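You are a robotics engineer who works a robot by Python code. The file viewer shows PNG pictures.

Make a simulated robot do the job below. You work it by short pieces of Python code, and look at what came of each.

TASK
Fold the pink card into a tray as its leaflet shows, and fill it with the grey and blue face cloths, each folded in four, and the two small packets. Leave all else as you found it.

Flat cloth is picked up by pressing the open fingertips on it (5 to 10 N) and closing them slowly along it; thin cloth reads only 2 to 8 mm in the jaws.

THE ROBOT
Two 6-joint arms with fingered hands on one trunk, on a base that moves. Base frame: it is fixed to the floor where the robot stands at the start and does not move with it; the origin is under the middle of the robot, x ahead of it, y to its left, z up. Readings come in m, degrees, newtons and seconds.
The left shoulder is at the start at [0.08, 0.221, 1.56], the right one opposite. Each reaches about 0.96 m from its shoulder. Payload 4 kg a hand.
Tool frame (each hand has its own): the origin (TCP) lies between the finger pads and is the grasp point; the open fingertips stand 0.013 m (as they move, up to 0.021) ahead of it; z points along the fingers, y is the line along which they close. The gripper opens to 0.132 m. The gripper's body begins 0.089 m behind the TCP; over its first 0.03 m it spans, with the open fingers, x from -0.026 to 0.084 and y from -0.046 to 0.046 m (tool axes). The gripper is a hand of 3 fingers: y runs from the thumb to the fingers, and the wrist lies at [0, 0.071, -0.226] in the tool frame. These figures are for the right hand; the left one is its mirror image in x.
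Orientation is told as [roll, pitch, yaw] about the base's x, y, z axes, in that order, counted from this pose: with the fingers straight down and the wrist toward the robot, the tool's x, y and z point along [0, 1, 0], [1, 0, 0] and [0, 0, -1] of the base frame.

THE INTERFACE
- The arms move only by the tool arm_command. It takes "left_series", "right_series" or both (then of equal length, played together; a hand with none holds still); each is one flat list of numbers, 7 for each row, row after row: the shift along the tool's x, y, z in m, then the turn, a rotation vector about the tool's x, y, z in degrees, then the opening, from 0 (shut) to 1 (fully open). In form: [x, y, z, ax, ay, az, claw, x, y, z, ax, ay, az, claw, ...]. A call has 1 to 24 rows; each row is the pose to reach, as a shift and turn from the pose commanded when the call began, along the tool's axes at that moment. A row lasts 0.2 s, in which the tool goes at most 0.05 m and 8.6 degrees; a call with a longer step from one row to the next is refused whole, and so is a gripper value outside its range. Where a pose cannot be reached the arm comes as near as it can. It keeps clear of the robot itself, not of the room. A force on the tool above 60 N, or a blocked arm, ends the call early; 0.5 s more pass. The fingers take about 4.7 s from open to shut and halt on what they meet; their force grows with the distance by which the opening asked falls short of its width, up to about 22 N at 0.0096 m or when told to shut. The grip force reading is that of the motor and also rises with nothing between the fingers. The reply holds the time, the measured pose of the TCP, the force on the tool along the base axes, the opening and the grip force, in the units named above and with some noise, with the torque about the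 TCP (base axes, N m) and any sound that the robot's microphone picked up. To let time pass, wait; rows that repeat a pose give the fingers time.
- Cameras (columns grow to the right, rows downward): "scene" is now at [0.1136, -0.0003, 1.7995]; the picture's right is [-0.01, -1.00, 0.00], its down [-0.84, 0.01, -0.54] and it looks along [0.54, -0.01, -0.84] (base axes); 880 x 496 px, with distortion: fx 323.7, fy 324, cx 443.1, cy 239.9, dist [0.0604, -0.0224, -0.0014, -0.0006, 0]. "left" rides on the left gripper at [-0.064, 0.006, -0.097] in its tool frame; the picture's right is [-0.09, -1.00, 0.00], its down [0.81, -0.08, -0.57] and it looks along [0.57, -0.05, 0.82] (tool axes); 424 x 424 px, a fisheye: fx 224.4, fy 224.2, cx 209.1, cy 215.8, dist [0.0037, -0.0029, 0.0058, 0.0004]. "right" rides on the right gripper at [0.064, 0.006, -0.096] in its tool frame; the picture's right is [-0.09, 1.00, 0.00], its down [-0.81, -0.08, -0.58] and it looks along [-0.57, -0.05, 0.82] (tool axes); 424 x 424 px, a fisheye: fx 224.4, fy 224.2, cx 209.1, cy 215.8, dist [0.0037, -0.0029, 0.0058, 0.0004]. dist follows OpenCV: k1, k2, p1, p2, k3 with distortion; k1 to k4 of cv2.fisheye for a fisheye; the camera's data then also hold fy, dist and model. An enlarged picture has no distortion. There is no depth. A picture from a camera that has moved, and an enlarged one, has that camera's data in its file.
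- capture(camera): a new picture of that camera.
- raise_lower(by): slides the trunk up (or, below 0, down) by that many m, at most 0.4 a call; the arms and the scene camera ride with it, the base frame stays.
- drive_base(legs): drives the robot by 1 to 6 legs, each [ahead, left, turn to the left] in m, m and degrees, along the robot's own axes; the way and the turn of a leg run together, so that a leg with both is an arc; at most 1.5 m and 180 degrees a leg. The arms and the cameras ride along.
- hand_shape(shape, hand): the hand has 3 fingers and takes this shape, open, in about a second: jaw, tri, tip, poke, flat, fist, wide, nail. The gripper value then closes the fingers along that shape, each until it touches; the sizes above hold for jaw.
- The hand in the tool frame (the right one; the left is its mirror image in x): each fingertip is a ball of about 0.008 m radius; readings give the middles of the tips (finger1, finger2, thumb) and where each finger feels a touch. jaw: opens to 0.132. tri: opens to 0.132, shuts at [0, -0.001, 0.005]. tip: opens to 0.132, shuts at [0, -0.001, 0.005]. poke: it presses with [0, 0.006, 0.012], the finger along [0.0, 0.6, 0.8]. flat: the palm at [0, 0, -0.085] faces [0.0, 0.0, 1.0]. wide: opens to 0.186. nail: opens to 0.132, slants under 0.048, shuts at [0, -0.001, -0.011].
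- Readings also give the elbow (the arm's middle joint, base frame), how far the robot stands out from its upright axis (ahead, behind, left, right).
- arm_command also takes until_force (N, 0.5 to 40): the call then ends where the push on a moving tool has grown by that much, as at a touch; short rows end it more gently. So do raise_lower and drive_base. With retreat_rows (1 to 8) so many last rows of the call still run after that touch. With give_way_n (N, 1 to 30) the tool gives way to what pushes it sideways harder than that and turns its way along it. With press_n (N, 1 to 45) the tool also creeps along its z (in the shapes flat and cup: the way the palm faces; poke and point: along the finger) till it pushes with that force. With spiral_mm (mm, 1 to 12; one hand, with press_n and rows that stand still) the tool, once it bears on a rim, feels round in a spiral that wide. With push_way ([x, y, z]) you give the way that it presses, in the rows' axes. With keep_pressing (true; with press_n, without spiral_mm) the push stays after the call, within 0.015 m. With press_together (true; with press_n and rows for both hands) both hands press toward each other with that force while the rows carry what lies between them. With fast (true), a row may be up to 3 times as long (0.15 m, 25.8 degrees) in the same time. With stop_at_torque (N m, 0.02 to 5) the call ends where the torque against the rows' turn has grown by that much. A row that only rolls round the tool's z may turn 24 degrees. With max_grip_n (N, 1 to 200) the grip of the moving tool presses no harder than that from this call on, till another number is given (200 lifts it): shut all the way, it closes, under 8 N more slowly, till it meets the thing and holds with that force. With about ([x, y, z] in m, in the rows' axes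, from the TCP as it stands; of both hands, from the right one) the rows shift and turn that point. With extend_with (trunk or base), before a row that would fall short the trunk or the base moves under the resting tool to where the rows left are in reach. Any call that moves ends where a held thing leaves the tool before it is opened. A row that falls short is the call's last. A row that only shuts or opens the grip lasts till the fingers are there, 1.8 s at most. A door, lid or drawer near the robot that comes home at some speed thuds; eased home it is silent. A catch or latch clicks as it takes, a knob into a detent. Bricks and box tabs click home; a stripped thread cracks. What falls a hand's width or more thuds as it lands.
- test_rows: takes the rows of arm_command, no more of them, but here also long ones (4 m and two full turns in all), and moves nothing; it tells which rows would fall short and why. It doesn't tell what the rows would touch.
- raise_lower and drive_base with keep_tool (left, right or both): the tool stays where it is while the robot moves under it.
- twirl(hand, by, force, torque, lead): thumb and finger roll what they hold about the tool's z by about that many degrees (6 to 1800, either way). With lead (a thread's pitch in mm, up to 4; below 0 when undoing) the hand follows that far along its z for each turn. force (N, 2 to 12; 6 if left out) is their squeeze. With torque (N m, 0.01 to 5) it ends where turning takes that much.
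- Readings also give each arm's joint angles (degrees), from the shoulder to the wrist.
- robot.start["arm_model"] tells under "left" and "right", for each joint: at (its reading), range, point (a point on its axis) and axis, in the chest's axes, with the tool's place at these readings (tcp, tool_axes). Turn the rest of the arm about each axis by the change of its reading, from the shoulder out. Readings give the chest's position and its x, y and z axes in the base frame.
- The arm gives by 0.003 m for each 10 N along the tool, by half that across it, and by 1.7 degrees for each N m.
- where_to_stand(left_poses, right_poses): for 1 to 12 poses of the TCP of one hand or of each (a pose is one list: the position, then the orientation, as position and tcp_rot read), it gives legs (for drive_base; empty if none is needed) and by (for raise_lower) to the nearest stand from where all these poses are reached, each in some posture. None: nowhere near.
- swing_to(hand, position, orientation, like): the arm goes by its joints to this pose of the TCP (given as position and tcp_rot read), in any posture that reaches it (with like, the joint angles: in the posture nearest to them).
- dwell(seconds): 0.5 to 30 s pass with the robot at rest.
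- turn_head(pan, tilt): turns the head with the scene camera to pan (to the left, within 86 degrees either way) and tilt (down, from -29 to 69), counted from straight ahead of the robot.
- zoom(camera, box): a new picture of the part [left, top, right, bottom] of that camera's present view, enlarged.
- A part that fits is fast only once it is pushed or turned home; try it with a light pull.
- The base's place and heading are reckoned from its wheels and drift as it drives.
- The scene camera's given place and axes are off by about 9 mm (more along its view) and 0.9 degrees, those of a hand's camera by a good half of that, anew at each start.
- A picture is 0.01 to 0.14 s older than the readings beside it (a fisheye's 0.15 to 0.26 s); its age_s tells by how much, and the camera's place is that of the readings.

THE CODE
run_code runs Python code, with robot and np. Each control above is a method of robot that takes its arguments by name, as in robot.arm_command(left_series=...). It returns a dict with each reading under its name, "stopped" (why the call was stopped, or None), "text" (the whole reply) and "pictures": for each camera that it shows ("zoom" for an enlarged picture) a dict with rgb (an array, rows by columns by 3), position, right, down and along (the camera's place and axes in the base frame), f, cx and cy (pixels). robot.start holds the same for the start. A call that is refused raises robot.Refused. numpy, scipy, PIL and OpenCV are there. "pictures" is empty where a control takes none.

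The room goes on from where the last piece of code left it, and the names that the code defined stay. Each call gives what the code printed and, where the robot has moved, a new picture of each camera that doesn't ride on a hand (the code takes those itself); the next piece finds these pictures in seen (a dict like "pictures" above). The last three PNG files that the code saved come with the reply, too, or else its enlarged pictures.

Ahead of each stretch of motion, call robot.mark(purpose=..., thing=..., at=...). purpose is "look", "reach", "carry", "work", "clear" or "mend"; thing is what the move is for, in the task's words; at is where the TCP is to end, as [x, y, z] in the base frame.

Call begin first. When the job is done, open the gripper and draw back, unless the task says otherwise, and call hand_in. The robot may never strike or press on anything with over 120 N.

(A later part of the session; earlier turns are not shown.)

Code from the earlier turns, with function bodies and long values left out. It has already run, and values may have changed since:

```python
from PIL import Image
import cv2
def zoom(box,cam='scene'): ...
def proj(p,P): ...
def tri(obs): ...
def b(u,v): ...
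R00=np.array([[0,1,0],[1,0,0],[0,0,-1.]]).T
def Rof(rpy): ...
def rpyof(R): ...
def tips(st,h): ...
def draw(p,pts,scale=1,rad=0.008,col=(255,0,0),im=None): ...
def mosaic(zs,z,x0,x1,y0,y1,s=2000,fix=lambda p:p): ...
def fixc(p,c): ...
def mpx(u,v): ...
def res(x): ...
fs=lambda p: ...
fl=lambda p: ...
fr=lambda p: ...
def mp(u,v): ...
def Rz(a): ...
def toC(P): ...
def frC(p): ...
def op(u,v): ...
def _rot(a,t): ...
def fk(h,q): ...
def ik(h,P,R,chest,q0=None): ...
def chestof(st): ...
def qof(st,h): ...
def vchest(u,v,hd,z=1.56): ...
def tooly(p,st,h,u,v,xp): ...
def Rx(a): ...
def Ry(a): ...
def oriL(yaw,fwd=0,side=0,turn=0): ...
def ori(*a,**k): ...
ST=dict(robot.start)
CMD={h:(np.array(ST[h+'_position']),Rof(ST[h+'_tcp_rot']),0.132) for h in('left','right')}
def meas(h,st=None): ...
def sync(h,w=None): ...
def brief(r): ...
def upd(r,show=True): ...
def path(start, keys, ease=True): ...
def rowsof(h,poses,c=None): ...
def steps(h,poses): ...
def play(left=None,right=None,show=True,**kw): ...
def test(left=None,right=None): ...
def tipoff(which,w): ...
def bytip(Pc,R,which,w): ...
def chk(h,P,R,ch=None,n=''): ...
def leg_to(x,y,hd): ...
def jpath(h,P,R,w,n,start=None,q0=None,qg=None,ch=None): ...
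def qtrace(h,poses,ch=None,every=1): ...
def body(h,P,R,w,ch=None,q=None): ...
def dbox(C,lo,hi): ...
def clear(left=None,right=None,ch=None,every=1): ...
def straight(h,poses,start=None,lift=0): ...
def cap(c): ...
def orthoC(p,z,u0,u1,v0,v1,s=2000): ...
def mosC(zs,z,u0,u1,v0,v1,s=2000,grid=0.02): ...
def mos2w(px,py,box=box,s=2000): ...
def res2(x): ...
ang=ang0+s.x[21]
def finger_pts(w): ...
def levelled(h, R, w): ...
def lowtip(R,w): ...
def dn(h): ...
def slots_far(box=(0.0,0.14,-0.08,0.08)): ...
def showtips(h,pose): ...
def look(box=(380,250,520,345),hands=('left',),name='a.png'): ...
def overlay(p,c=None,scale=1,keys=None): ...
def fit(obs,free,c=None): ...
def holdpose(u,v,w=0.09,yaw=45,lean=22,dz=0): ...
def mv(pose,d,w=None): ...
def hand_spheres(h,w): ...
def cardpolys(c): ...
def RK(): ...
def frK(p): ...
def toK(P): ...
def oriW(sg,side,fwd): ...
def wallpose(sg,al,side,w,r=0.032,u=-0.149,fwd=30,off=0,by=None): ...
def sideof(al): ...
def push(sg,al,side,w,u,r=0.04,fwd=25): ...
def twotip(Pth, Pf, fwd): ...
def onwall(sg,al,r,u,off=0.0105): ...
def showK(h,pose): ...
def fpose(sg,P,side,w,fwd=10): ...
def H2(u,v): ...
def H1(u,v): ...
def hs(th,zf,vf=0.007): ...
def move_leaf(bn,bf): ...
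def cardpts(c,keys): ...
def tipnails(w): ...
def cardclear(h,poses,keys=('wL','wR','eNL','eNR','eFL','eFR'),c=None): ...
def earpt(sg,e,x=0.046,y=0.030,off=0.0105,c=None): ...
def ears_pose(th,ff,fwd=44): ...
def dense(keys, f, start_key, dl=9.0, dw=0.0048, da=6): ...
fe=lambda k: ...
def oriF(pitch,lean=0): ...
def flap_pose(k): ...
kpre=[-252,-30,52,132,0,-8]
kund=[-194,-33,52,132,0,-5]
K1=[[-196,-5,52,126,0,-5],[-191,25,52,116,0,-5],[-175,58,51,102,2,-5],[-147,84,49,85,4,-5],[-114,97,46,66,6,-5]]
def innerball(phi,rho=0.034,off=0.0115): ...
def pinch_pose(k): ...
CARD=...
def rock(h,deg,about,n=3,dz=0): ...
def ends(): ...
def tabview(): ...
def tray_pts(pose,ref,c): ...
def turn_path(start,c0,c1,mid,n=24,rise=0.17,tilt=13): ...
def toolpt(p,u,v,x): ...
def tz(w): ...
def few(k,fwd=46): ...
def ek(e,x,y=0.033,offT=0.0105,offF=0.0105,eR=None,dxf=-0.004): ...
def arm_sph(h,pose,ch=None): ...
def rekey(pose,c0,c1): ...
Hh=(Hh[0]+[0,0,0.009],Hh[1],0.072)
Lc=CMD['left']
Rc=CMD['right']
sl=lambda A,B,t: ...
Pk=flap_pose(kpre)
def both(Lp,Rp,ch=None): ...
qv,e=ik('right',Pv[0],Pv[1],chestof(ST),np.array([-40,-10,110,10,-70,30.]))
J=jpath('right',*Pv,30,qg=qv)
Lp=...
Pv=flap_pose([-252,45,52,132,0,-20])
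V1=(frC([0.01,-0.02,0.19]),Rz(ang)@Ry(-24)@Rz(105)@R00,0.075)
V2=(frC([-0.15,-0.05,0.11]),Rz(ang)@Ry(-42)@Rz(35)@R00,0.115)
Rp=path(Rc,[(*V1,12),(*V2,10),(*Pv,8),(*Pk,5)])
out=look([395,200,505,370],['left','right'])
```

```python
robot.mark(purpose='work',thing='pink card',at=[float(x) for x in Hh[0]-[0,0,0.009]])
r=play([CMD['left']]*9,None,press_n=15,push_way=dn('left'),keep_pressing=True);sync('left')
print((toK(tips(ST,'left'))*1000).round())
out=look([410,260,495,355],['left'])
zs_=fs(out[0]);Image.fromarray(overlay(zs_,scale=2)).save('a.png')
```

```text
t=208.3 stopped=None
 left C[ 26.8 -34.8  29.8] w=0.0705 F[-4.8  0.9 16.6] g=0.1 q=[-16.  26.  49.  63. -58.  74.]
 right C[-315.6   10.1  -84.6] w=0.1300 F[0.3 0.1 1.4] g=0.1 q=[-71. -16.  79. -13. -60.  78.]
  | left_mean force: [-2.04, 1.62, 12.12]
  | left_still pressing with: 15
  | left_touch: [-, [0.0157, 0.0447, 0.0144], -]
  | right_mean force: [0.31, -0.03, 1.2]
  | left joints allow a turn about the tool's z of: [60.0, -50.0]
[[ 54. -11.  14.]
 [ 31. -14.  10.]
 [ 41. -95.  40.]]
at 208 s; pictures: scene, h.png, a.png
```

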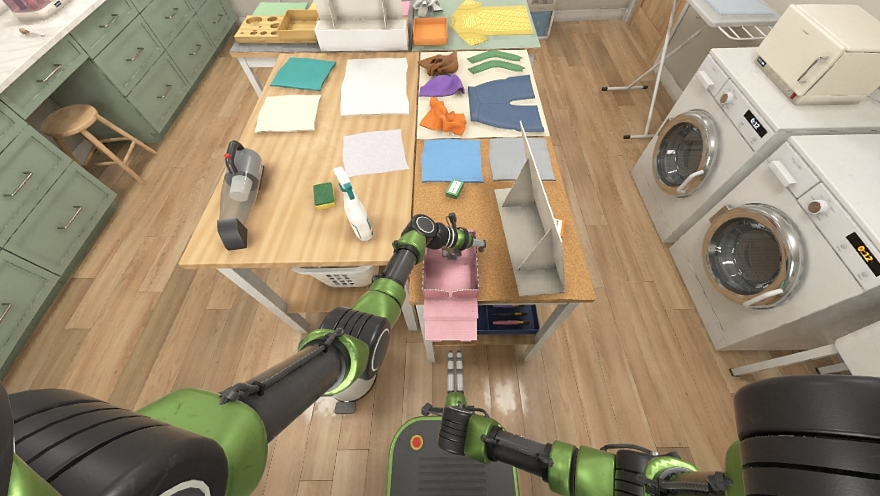

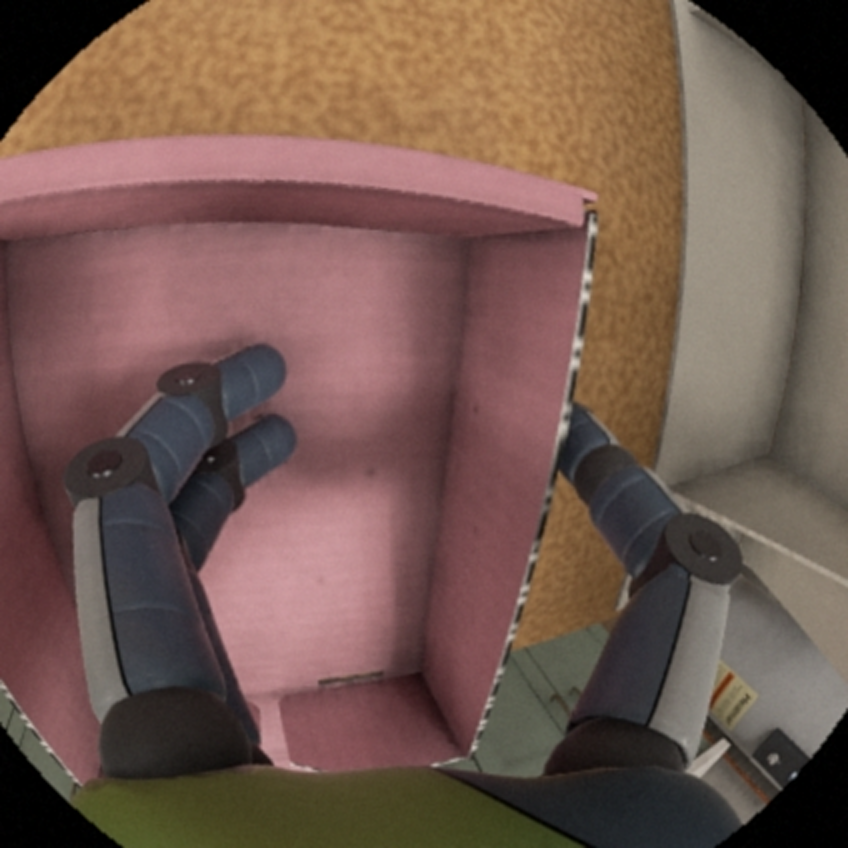

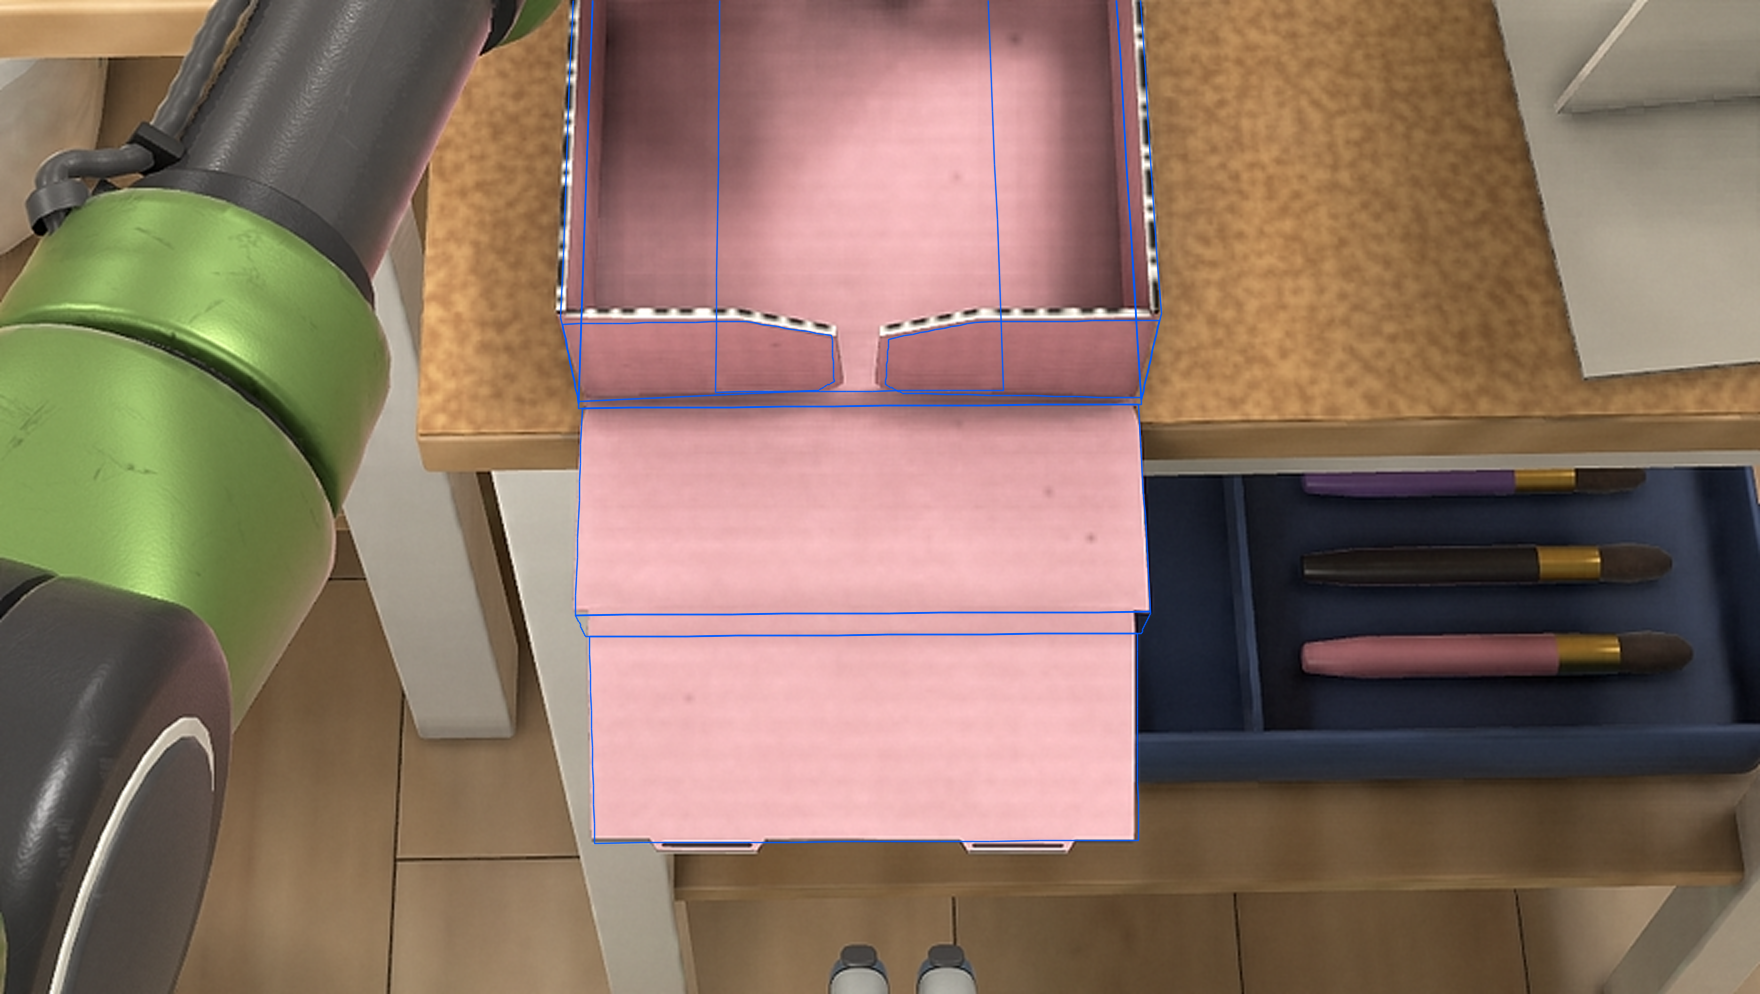

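```python
CARD['u']+=0.0008
Kp=dense([[-215,-32,52,132,0,-6],[-197,-22,52,130,0,-5]]+K1,flap_pose,kpre,dl=16,dw=0.0048)
print(len(Kp),steps('right',Kp));both([CMD['left']],Kp[::3])
robot.mark(purpose='work',thing='pink card',at=[float(x) for x in Kp[-1][0]])
r=play(None,Kp)
print((toK(tips(ST,'right'))*1000).round())
out=look([410,240,495,335],['left','right'])
```

```text
18 (np.float64(0.016362216155234692), np.float64(0.9316445906757789))
arm-arm [179, 157, 121, 93, 71, 57]
t=213.2 stopped=None
 left C[ 26.8 -36.4  30.5] w=0.0715 F[-3.3 -2.3 14.8] g=0.1 q=[-16.  26.  49.  63. -58.  74.]
 right C[-159.   15.   72.] w=0.0665 F[-0.6 -0.7  0.9] g=0.0 q=[-38. -10. 104.   1. -86.  39.]
  | left_still pressing with: 15
  | left_touch: [-, [0.0158, 0.0451, 0.0146], -]
  | right_touch: [-, [-0.0163, 0.0431, 0.0136], -]
  | right joints allow a turn about the tool's z of: [110.0, -230.0]
[[-114.    5.   99.]
 [-113.  -18.   97.]
 [-173.    0.   39.]]
at 213 s; pictures: scene, a.png, h.png
```

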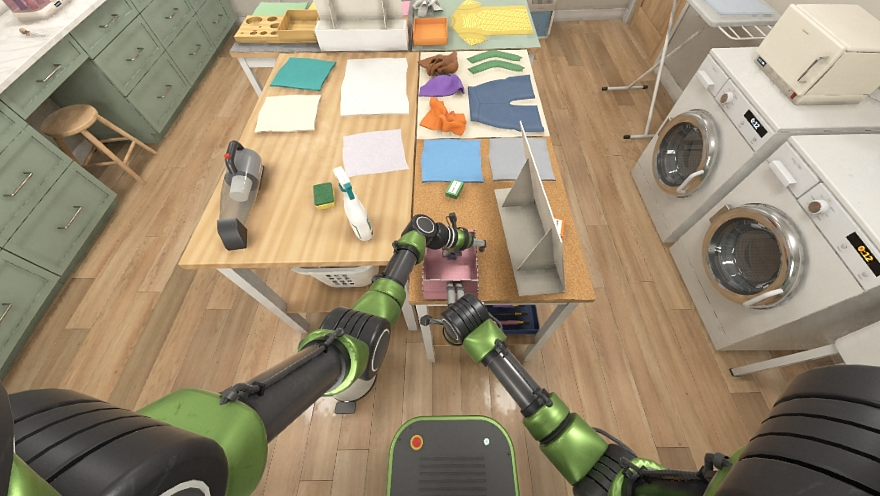

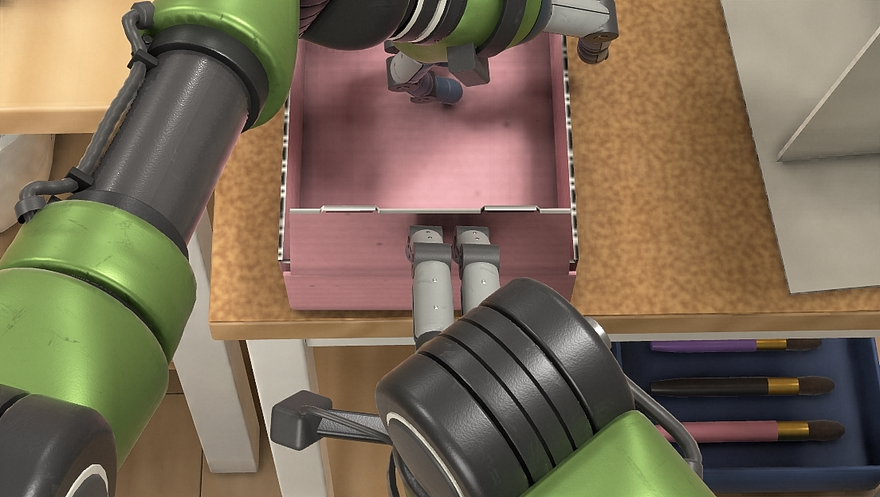

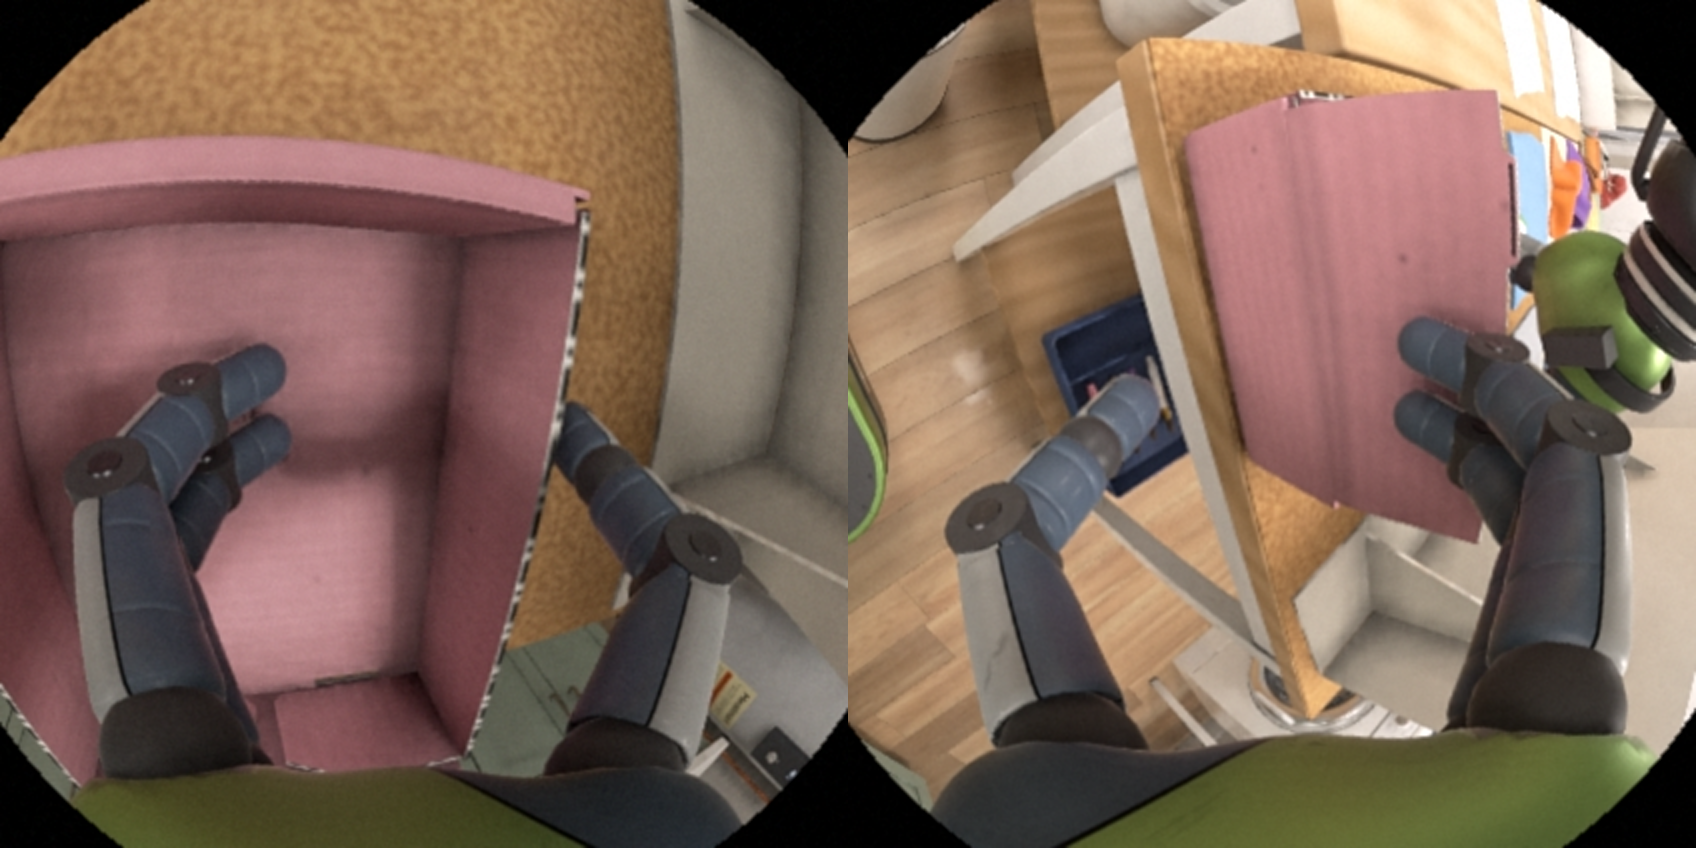

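```python
def key_of(pose):
    P,R,w=pose;f=toK(P+R@tipoff('fingers',w))*1000;t=toK(P+R@tipoff('thumb',w))*1000;return f,t
f_,t_=key_of(CMD['right']);print(f_.round(),t_.round())
k0=[f_[0],f_[2],t_[0],t_[2],6,-5]
KA=[[-100,101,-153,41,8,-5],[-86,97,-137,41,10,-5],[-74,88,-125,39,12,-5],[-69,75,-121,35,13,-6],[-70,62,-120,32,14,-7]]
Kp=dense(KA,pinch_pose,k0,dl=8,dw=0.0048)
print(len(Kp),steps('right',Kp));both([CMD['left']],Kp[::2])
robot.mark(purpose='work',thing='pink card',at=[float(x) for x in Kp[-1][0]])
r=play(None,Kp)
print((toK(tips(ST,'right'))*1000).round())
out=look([410,240,495,335],['left','right'])
```

```text
[-114.   -5.   97.] [-172.    1.   38.]
9 (np.float64(0.007550172896362329), np.float64(4.708424863472858))
arm-arm [53, 48, 35, 27, 22]
t=215.4 stopped=None
 left C[ 27.  -36.2  30.3] w=0.0712 F[-3.2 -2.7 14.2] g=0.1 q=[-16.  26.  49.  63. -58.  74.]
 right C[-109.4   13.3   53.5] w=0.0420 F[-0.1  0.6  3.5] g=0.1 q=[-24.   1.  92.  16. -96.  24.]
  | left_still pressing with: 15
  | left_touch: [-, [0.0165, 0.0452, 0.014], -]
  | right_touch: [-, [-0.0162, 0.0287, 0.0139], -]
  | right joints allow a turn about the tool's z of: [130.0, -200.0]
[[ -70.    5.   67.]
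 [ -68.  -18.   61.]
 [-121.    0.   35.]]
at 215 s; pictures: scene, a.png, h.png
```

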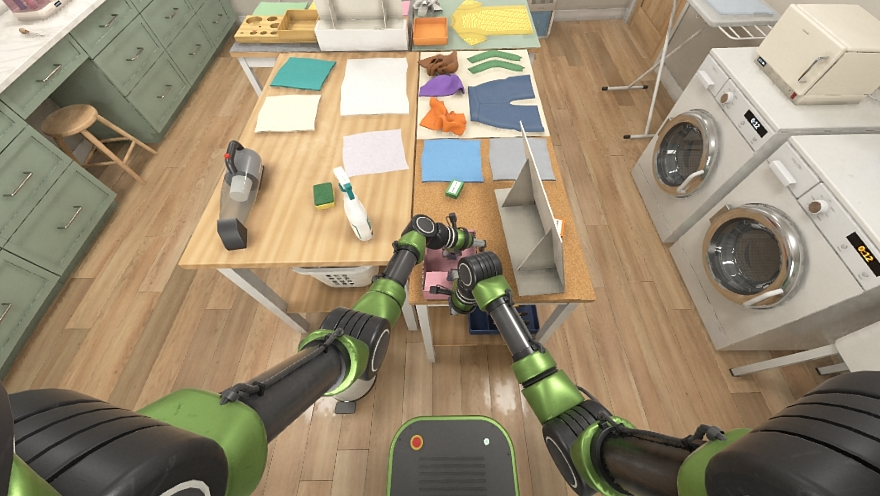

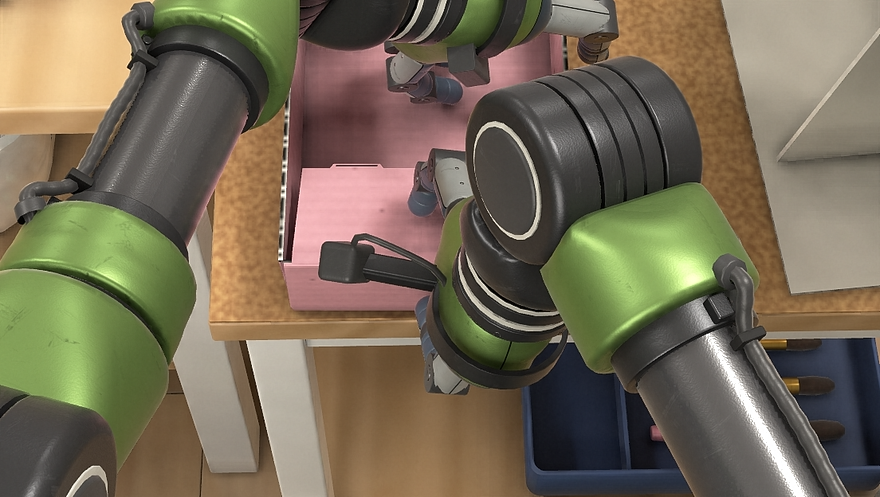

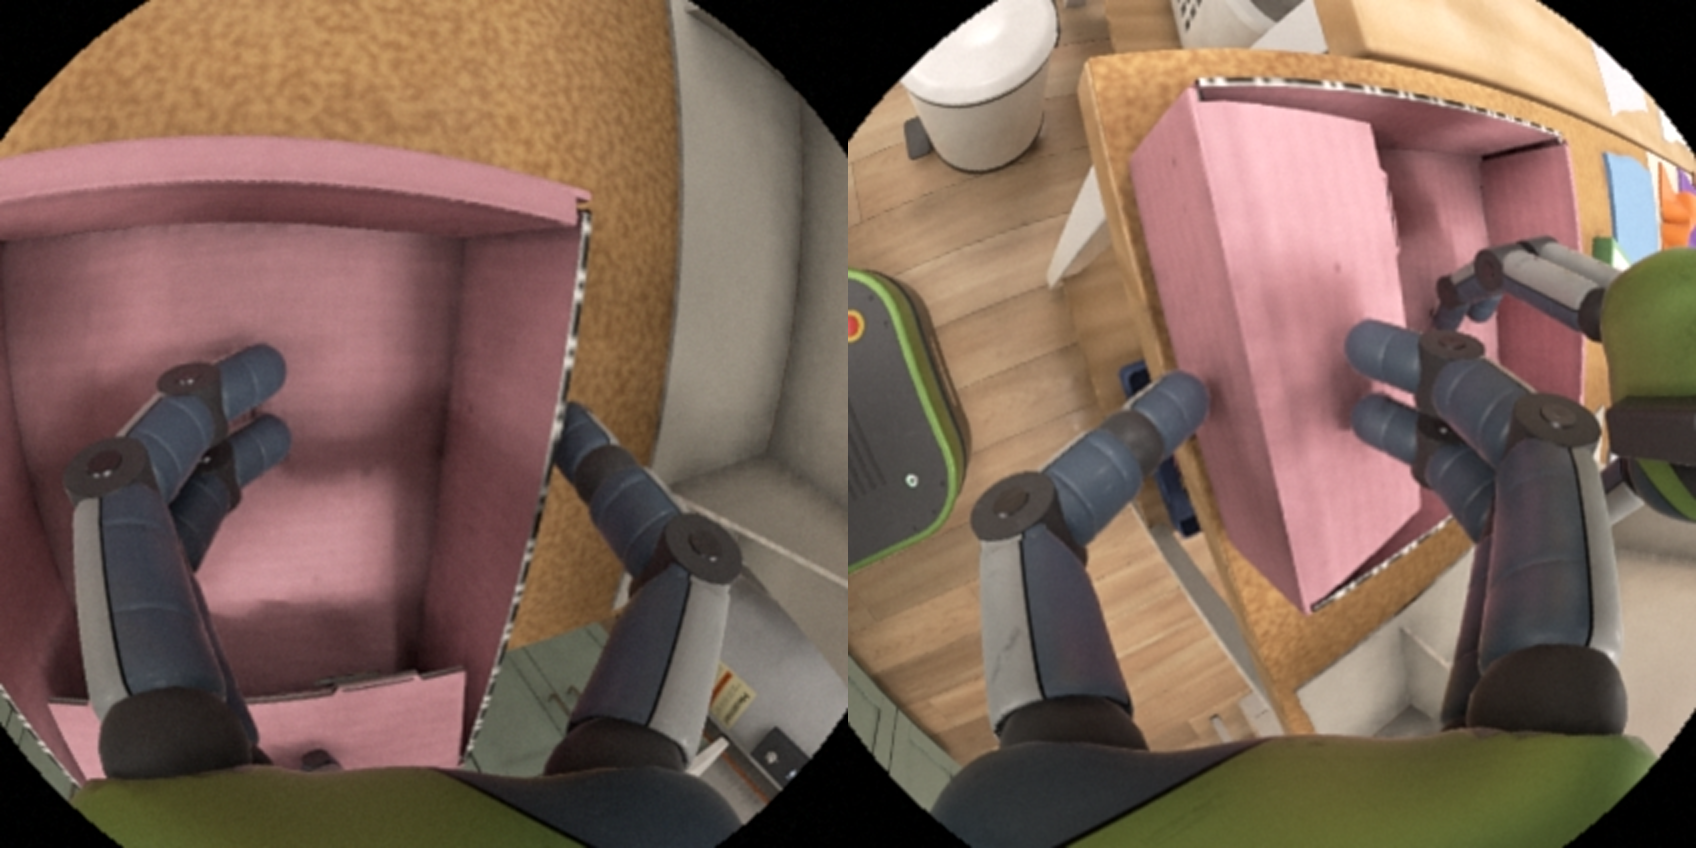

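```python
KB=[[-71,48,-118,26,15,-7],[-75,35,-116,19,15,-6],[-83,23,-114,13.5,15,-5]]
Kp=dense(KB,pinch_pose,KA[-1],dl=6,dw=0.004)
print(len(Kp),steps('right',Kp));both([CMD['left']],Kp[::2]);qtrace('right',Kp,every=3);showK('right',Kp[-1])
r=play(None,Kp)
print((toK(tips(ST,'right'))*1000).round())
out=look([410,240,495,335],['left','right'])
```

```text
7 (np.float64(0.005605493694589418), np.float64(3.5312415362562923))
arm-arm [20, 23, 29, 33]
0 [-109.   13.   46.] [-22.   4.  88.  18. -98.  23.] 0.0 wr [-151.  -46.  271.]
3 [-110.   13.   32.] [ -21.    8.   81.   21. -102.   21.] 0.0 wr [-126.  -48.  259.]
6 [-112.   13.   23.] [ -20.   10.   77.   22. -104.   20.] 0.0 wr [-111.  -48.  252.]
[array([-114.,   -3.,   15.]), array([-83.,   7.,  26.]), array([-83., -17.,  20.])] 0.0154
t=217.4 stopped=None
 left C[ 26.9 -36.2  30.5] w=0.0715 F[-3.9 -2.5 15.1] g=0.1 q=[-16.  25.  49.  63. -58.  74.]
 right C[-110.1   12.1   25.4] w=0.0267 F[ 3.4 -1.   3.6] g=12.0 q=[ -20.   10.   79.   22. -104.   20.]
  | left_still pressing with: 15
  | left_touch: [-, [0.016, 0.0451, 0.0141], -]
  | right_touch: [[0.0112, 0.0136, 0.0048], [-0.0122, 0.0151, 0.0055], [0.0003, -0.0092, 0.0042]]
  | right joints allow a turn about the tool's z of: [140.0, -190.0]
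[[ -78.    6.   30.]
 [ -76.  -17.   24.]
 [-111.   -4.   18.]]
at 217 s; pictures: scene, a.png, h.png
```

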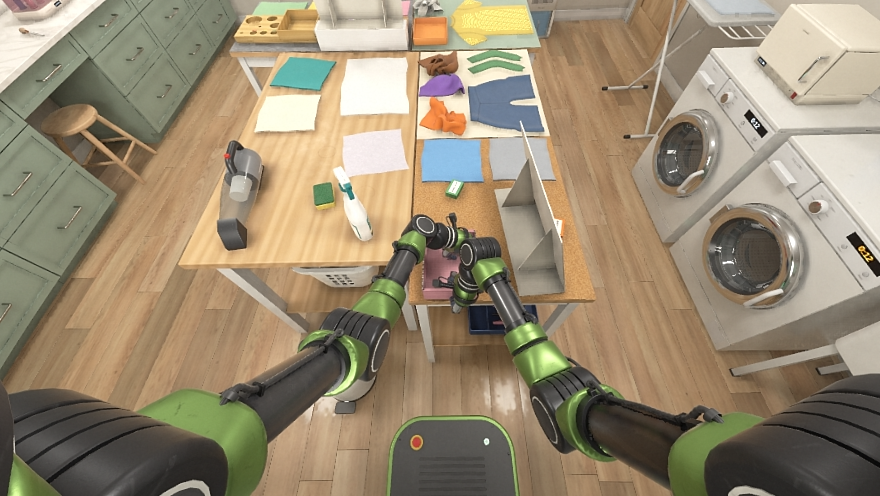

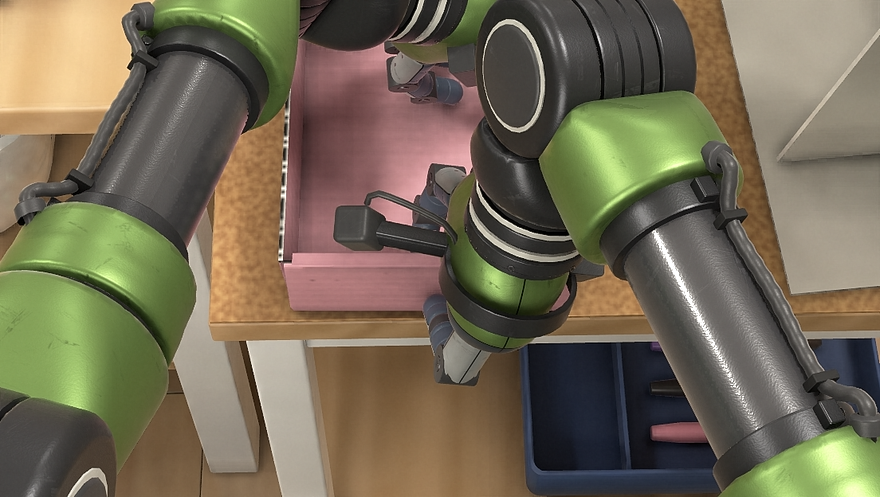

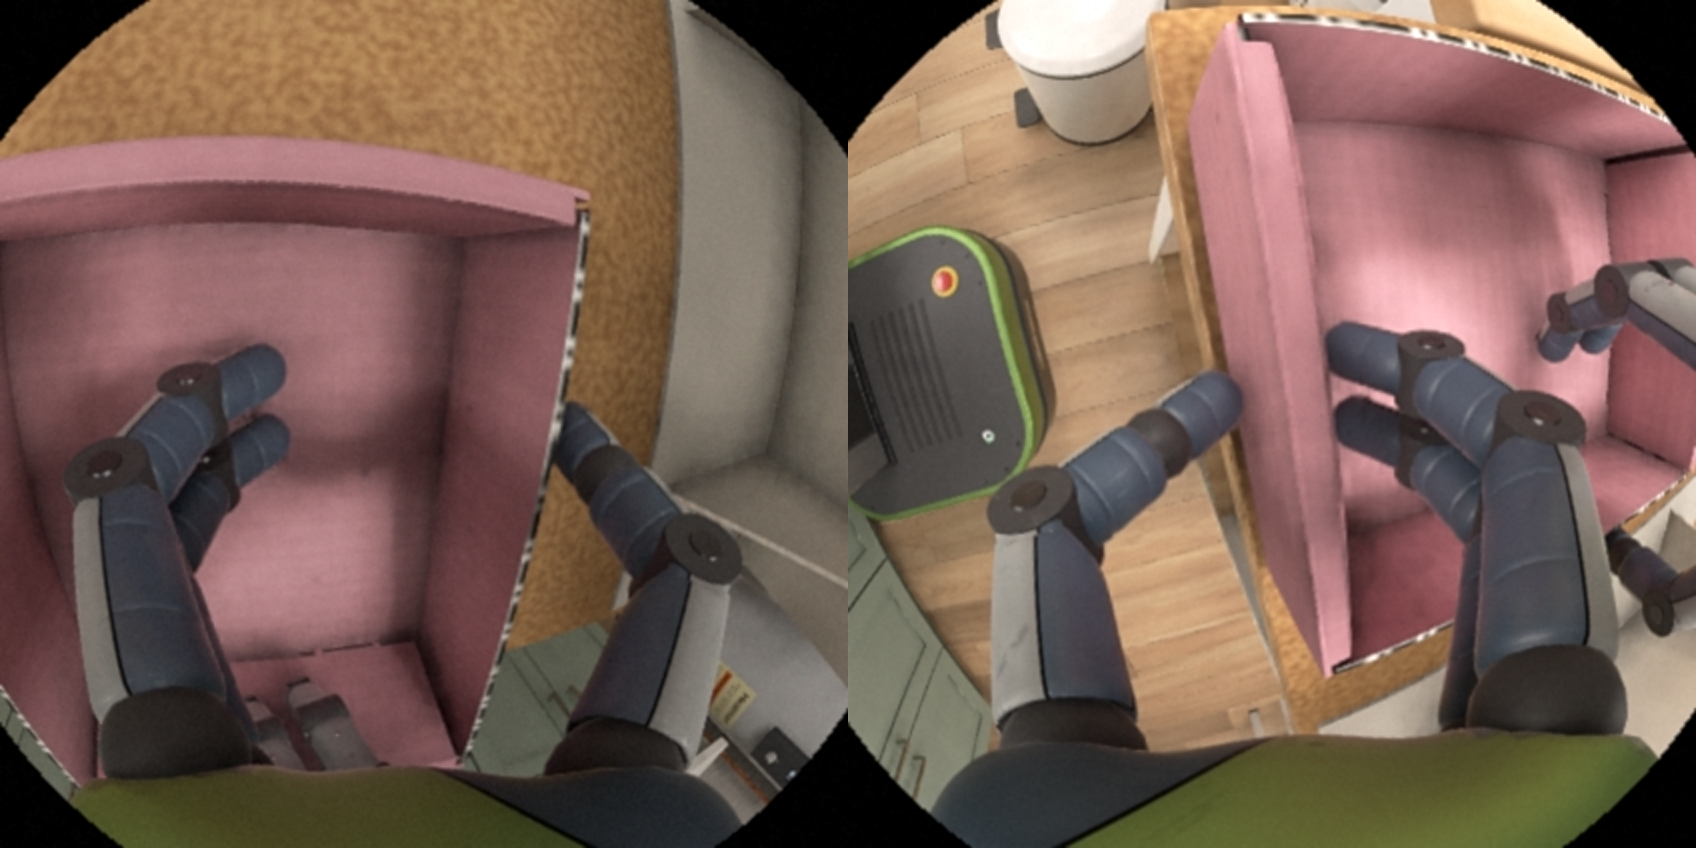

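```python
P0,R0_,w0=CMD['right']
Kp=rock('right',15,frK([-0.106,0,0.018]),n=5)
Kp=[(p[0],p[1],w) for p,w in zip(Kp,[0.010,0.005,0,0,0])];Kp+=[Kp[-1]]
both([CMD['left']],Kp[::2])
r=play(None,Kp)
print((toK(tips(ST,'right'))*1000).round())
out=look([410,240,495,335],['left','right'])
```

```text
arm-arm [35, 39, 43]
t=218.9 stopped=None
 left C[ 27.  -36.4  30.4] w=0.0715 F[-3.9 -2.6 14.8] g=0.0 q=[-16.  25.  49.  63. -58.  74.]
 right C[-112.8   12.3   24.4] w=0.0230 F[ 3.4 -0.7  0.5] g=21.9 q=[-23.   1.  88.  16. -91.  19.]
  | left_still pressing with: 15
  | left_touch: [-, [0.0164, 0.046, 0.0141], -]
  | right_touch: [[0.0113, 0.014, 0.0034], [-0.0121, 0.016, 0.0039], [-0.0009, -0.0081, 0.0025]]
  | right joints allow a turn about the tool's z of: [300.0, -360.0]
[[ -81.    6.   33.]
 [ -79.  -18.   28.]
 [-112.   -4.   18.]]
at 219 s; pictures: scene, a.png, h.png
```

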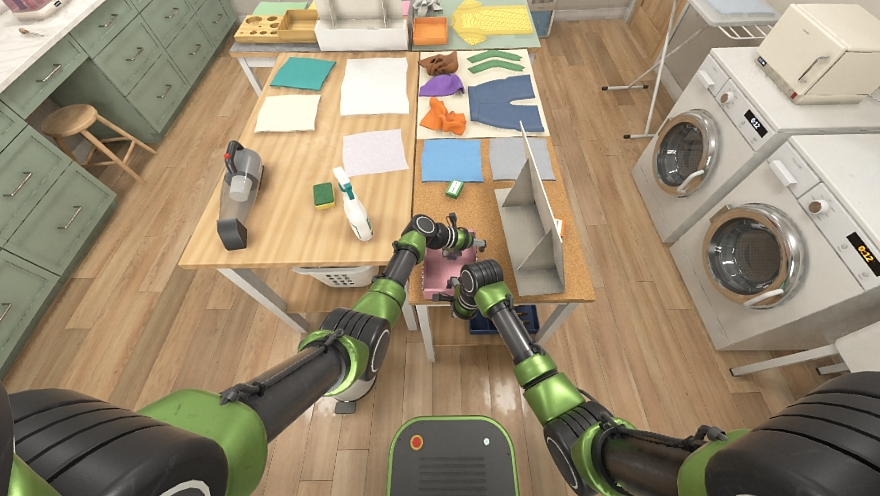

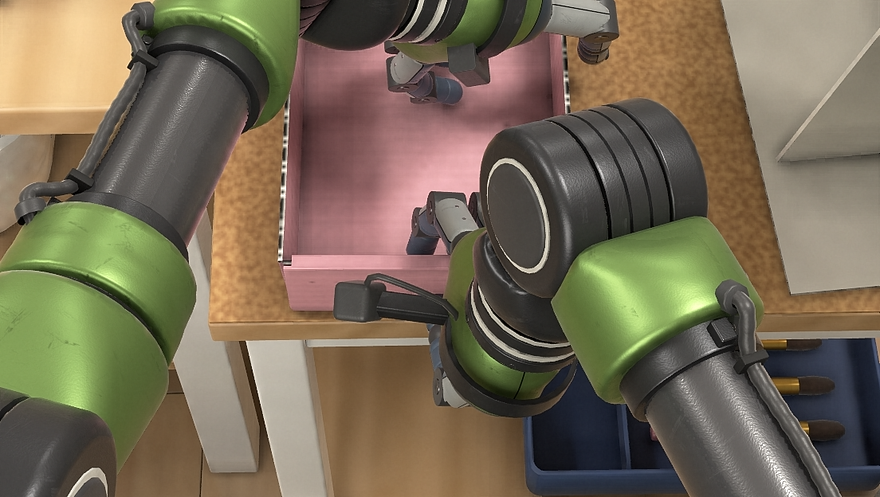

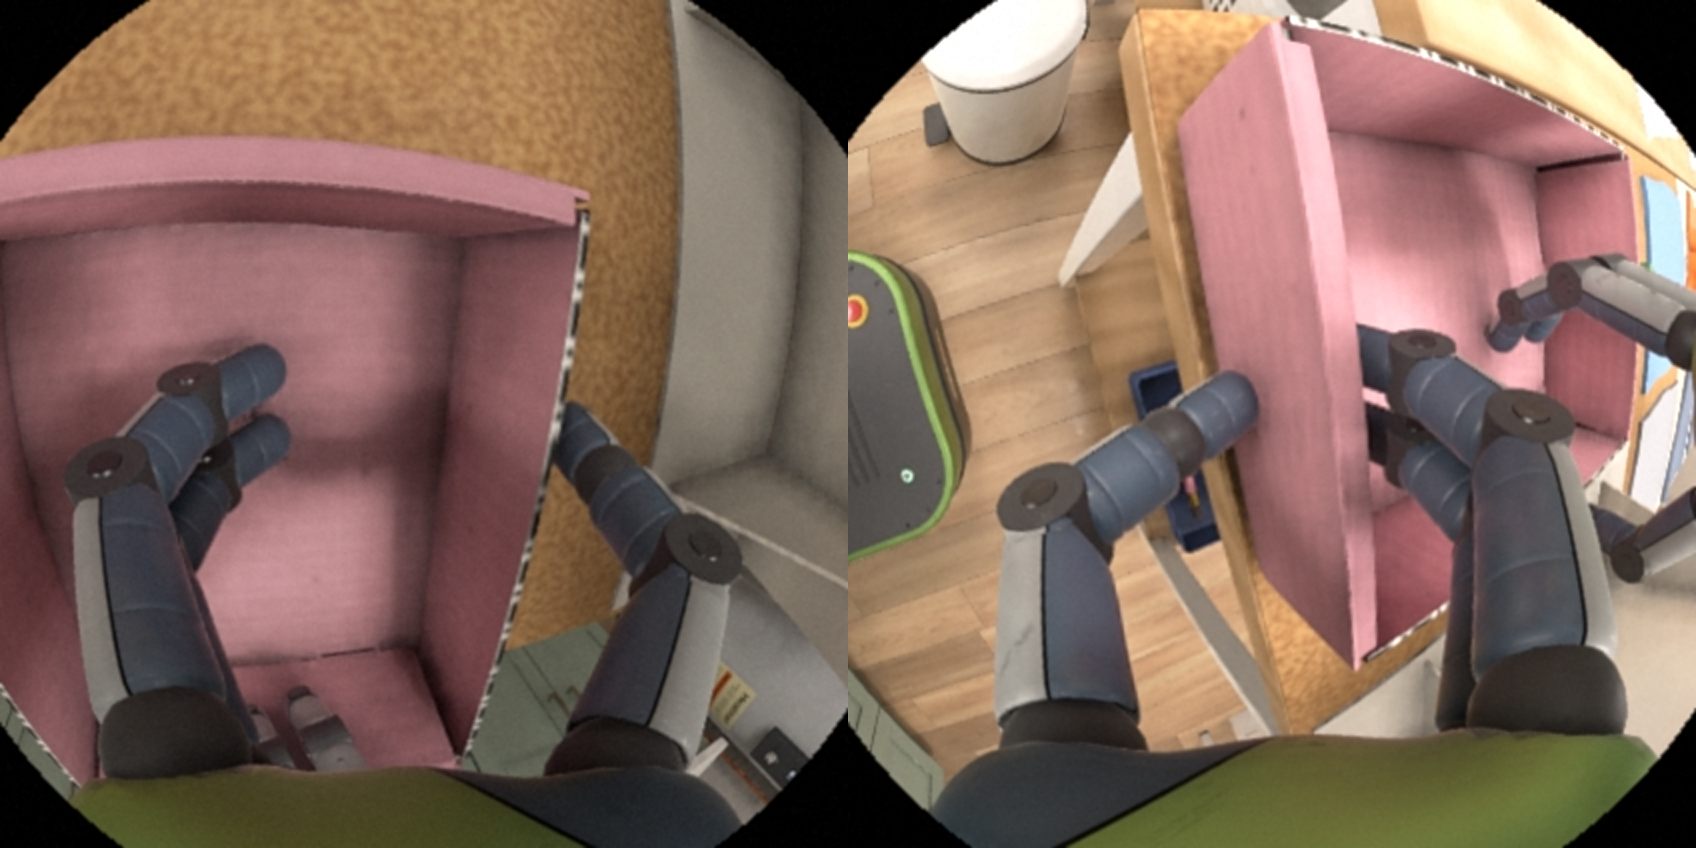

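```python
zq=fl(zoom([130,295,240,385],'left'))
im=np.ascontiguousarray(cv2.resize(zq['rgb'],None,fx=2,fy=2,interpolation=cv2.INTER_CUBIC));im=np.clip(im.astype(float)*1.4,0,255).astype(np.uint8)
for u_,col in((-0.075,(0,255,0)),(-0.080,(0,255,255)),(-0.085,(255,255,255)),(-0.090,(255,255,0)),(-0.0947,(0,0,255))):
    uv=(proj(zq,[frK([u_,-0.077,0]),frK([u_,-0.062,0])])+.5)*2-.5;cv2.line(im,tuple(uv[0].astype(int)),tuple(uv[1].astype(int)),col,1)
z2=zoom([160,0,280,130],'right')
Image.fromarray(np.hstack([im,cv2.resize(z2['rgb'],None,fx=2,fy=2,interpolation=cv2.INTER_CUBIC)])).save('b.png')
print(ST['right_torque'],ST['right_tcp_rot'])
```

```text
[0.12, 0.23, -0.02] [17.0, -30.9, -17.5]
at 219 s; pictures: b.png
```

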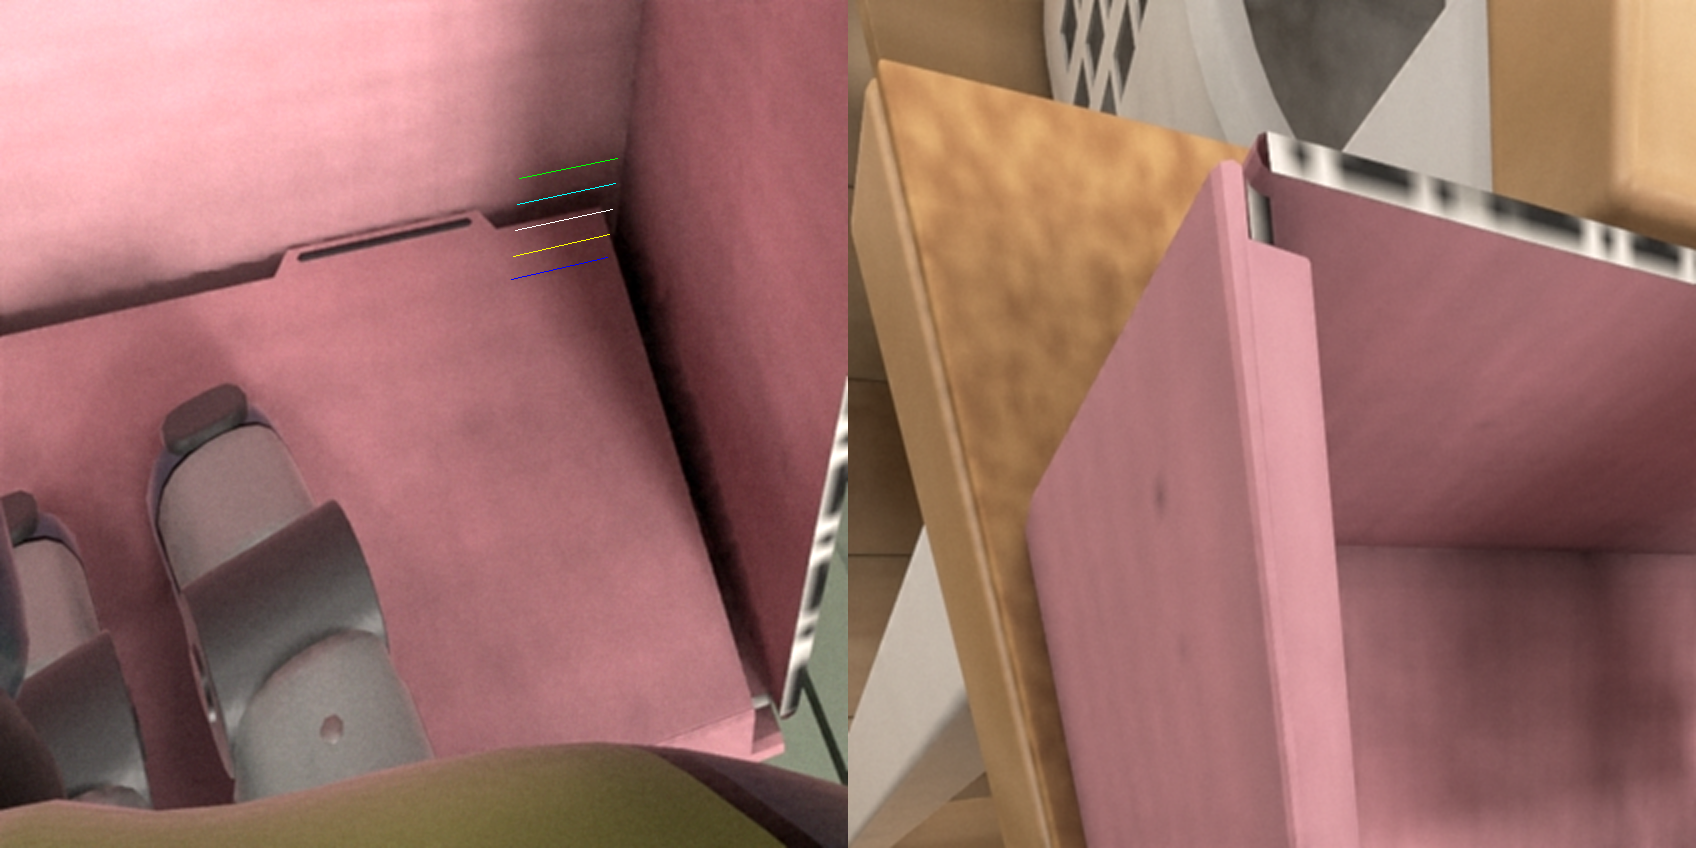

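```python
print(ST['right_fingertips'])
Kp=rock('right',9,frK([-0.116,0,0.018]),n=2,dz=0.003);Kp+=[Kp[-1]]
r=play(None,Kp)
print((toK(tips(ST,'right'))*1000).round(),ST['right_torque'])
def tabview():
    zq=fl(zoom([130,295,240,385],'left'))
    im=np.ascontiguousarray(cv2.resize(zq['rgb'],None,fx=2,fy=2,interpolation=cv2.INTER_CUBIC));im=np.clip(im.astype(float)*1.4,0,255).astype(np.uint8)
    for u_,col in((-0.075,(0,255,0)),(-0.080,(0,255,255)),(-0.085,(255,255,255)),(-0.090,(255,255,0)),(-0.0947,(0,0,255))):
        uv=(proj(zq,[frK([u_,-0.077,0]),frK([u_,-0.062,0])])+.5)*2-.5;cv2.line(im,tuple(uv[0].astype(int)),tuple(uv[1].astype(int)),col,1)
    z2=cap('right')
    Image.fromarray(np.hstack([im,cv2.resize(z2['rgb'],None,fx=2,fy=2,interpolation=cv2.INTER_CUBIC)])).save('b.png')
tabview()
```

```text
[[0.0119, 0.0196, 0.0058], [-0.0125, 0.0202, 0.0049], [0.0006, -0.0136, 0.0]]
t=219.9 stopped=None
 left C[ 27.2 -36.5  30.3] w=0.0712 F[-4.9 -2.6 15.3] g=0.0 q=[-16.  25.  50.  63. -58.  74.]
 right C[-113.5   12.2   27.1] w=0.0225 F[ 5.9 -0.6 -7. ] g=22.7 q=[-26.  -4.  91.  12. -82.  19.]
  | left_still pressing with: 15
  | left_touch: [-, [0.0161, 0.0461, 0.0142], -]
  | right_touch: [[0.0123, 0.014, 0.0035], [-0.011, 0.0135, 0.0023], [-0.004, -0.013, 0.0074]]
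  | right joints allow a turn about the tool's z of: [130.0, -200.0]
[[ -83.    6.   37.]
 [ -82.  -17.   33.]
 [-112.   -5.   17.]] [0.15, 0.56, 0.01]
at 220 s; pictures: scene, b.png
```

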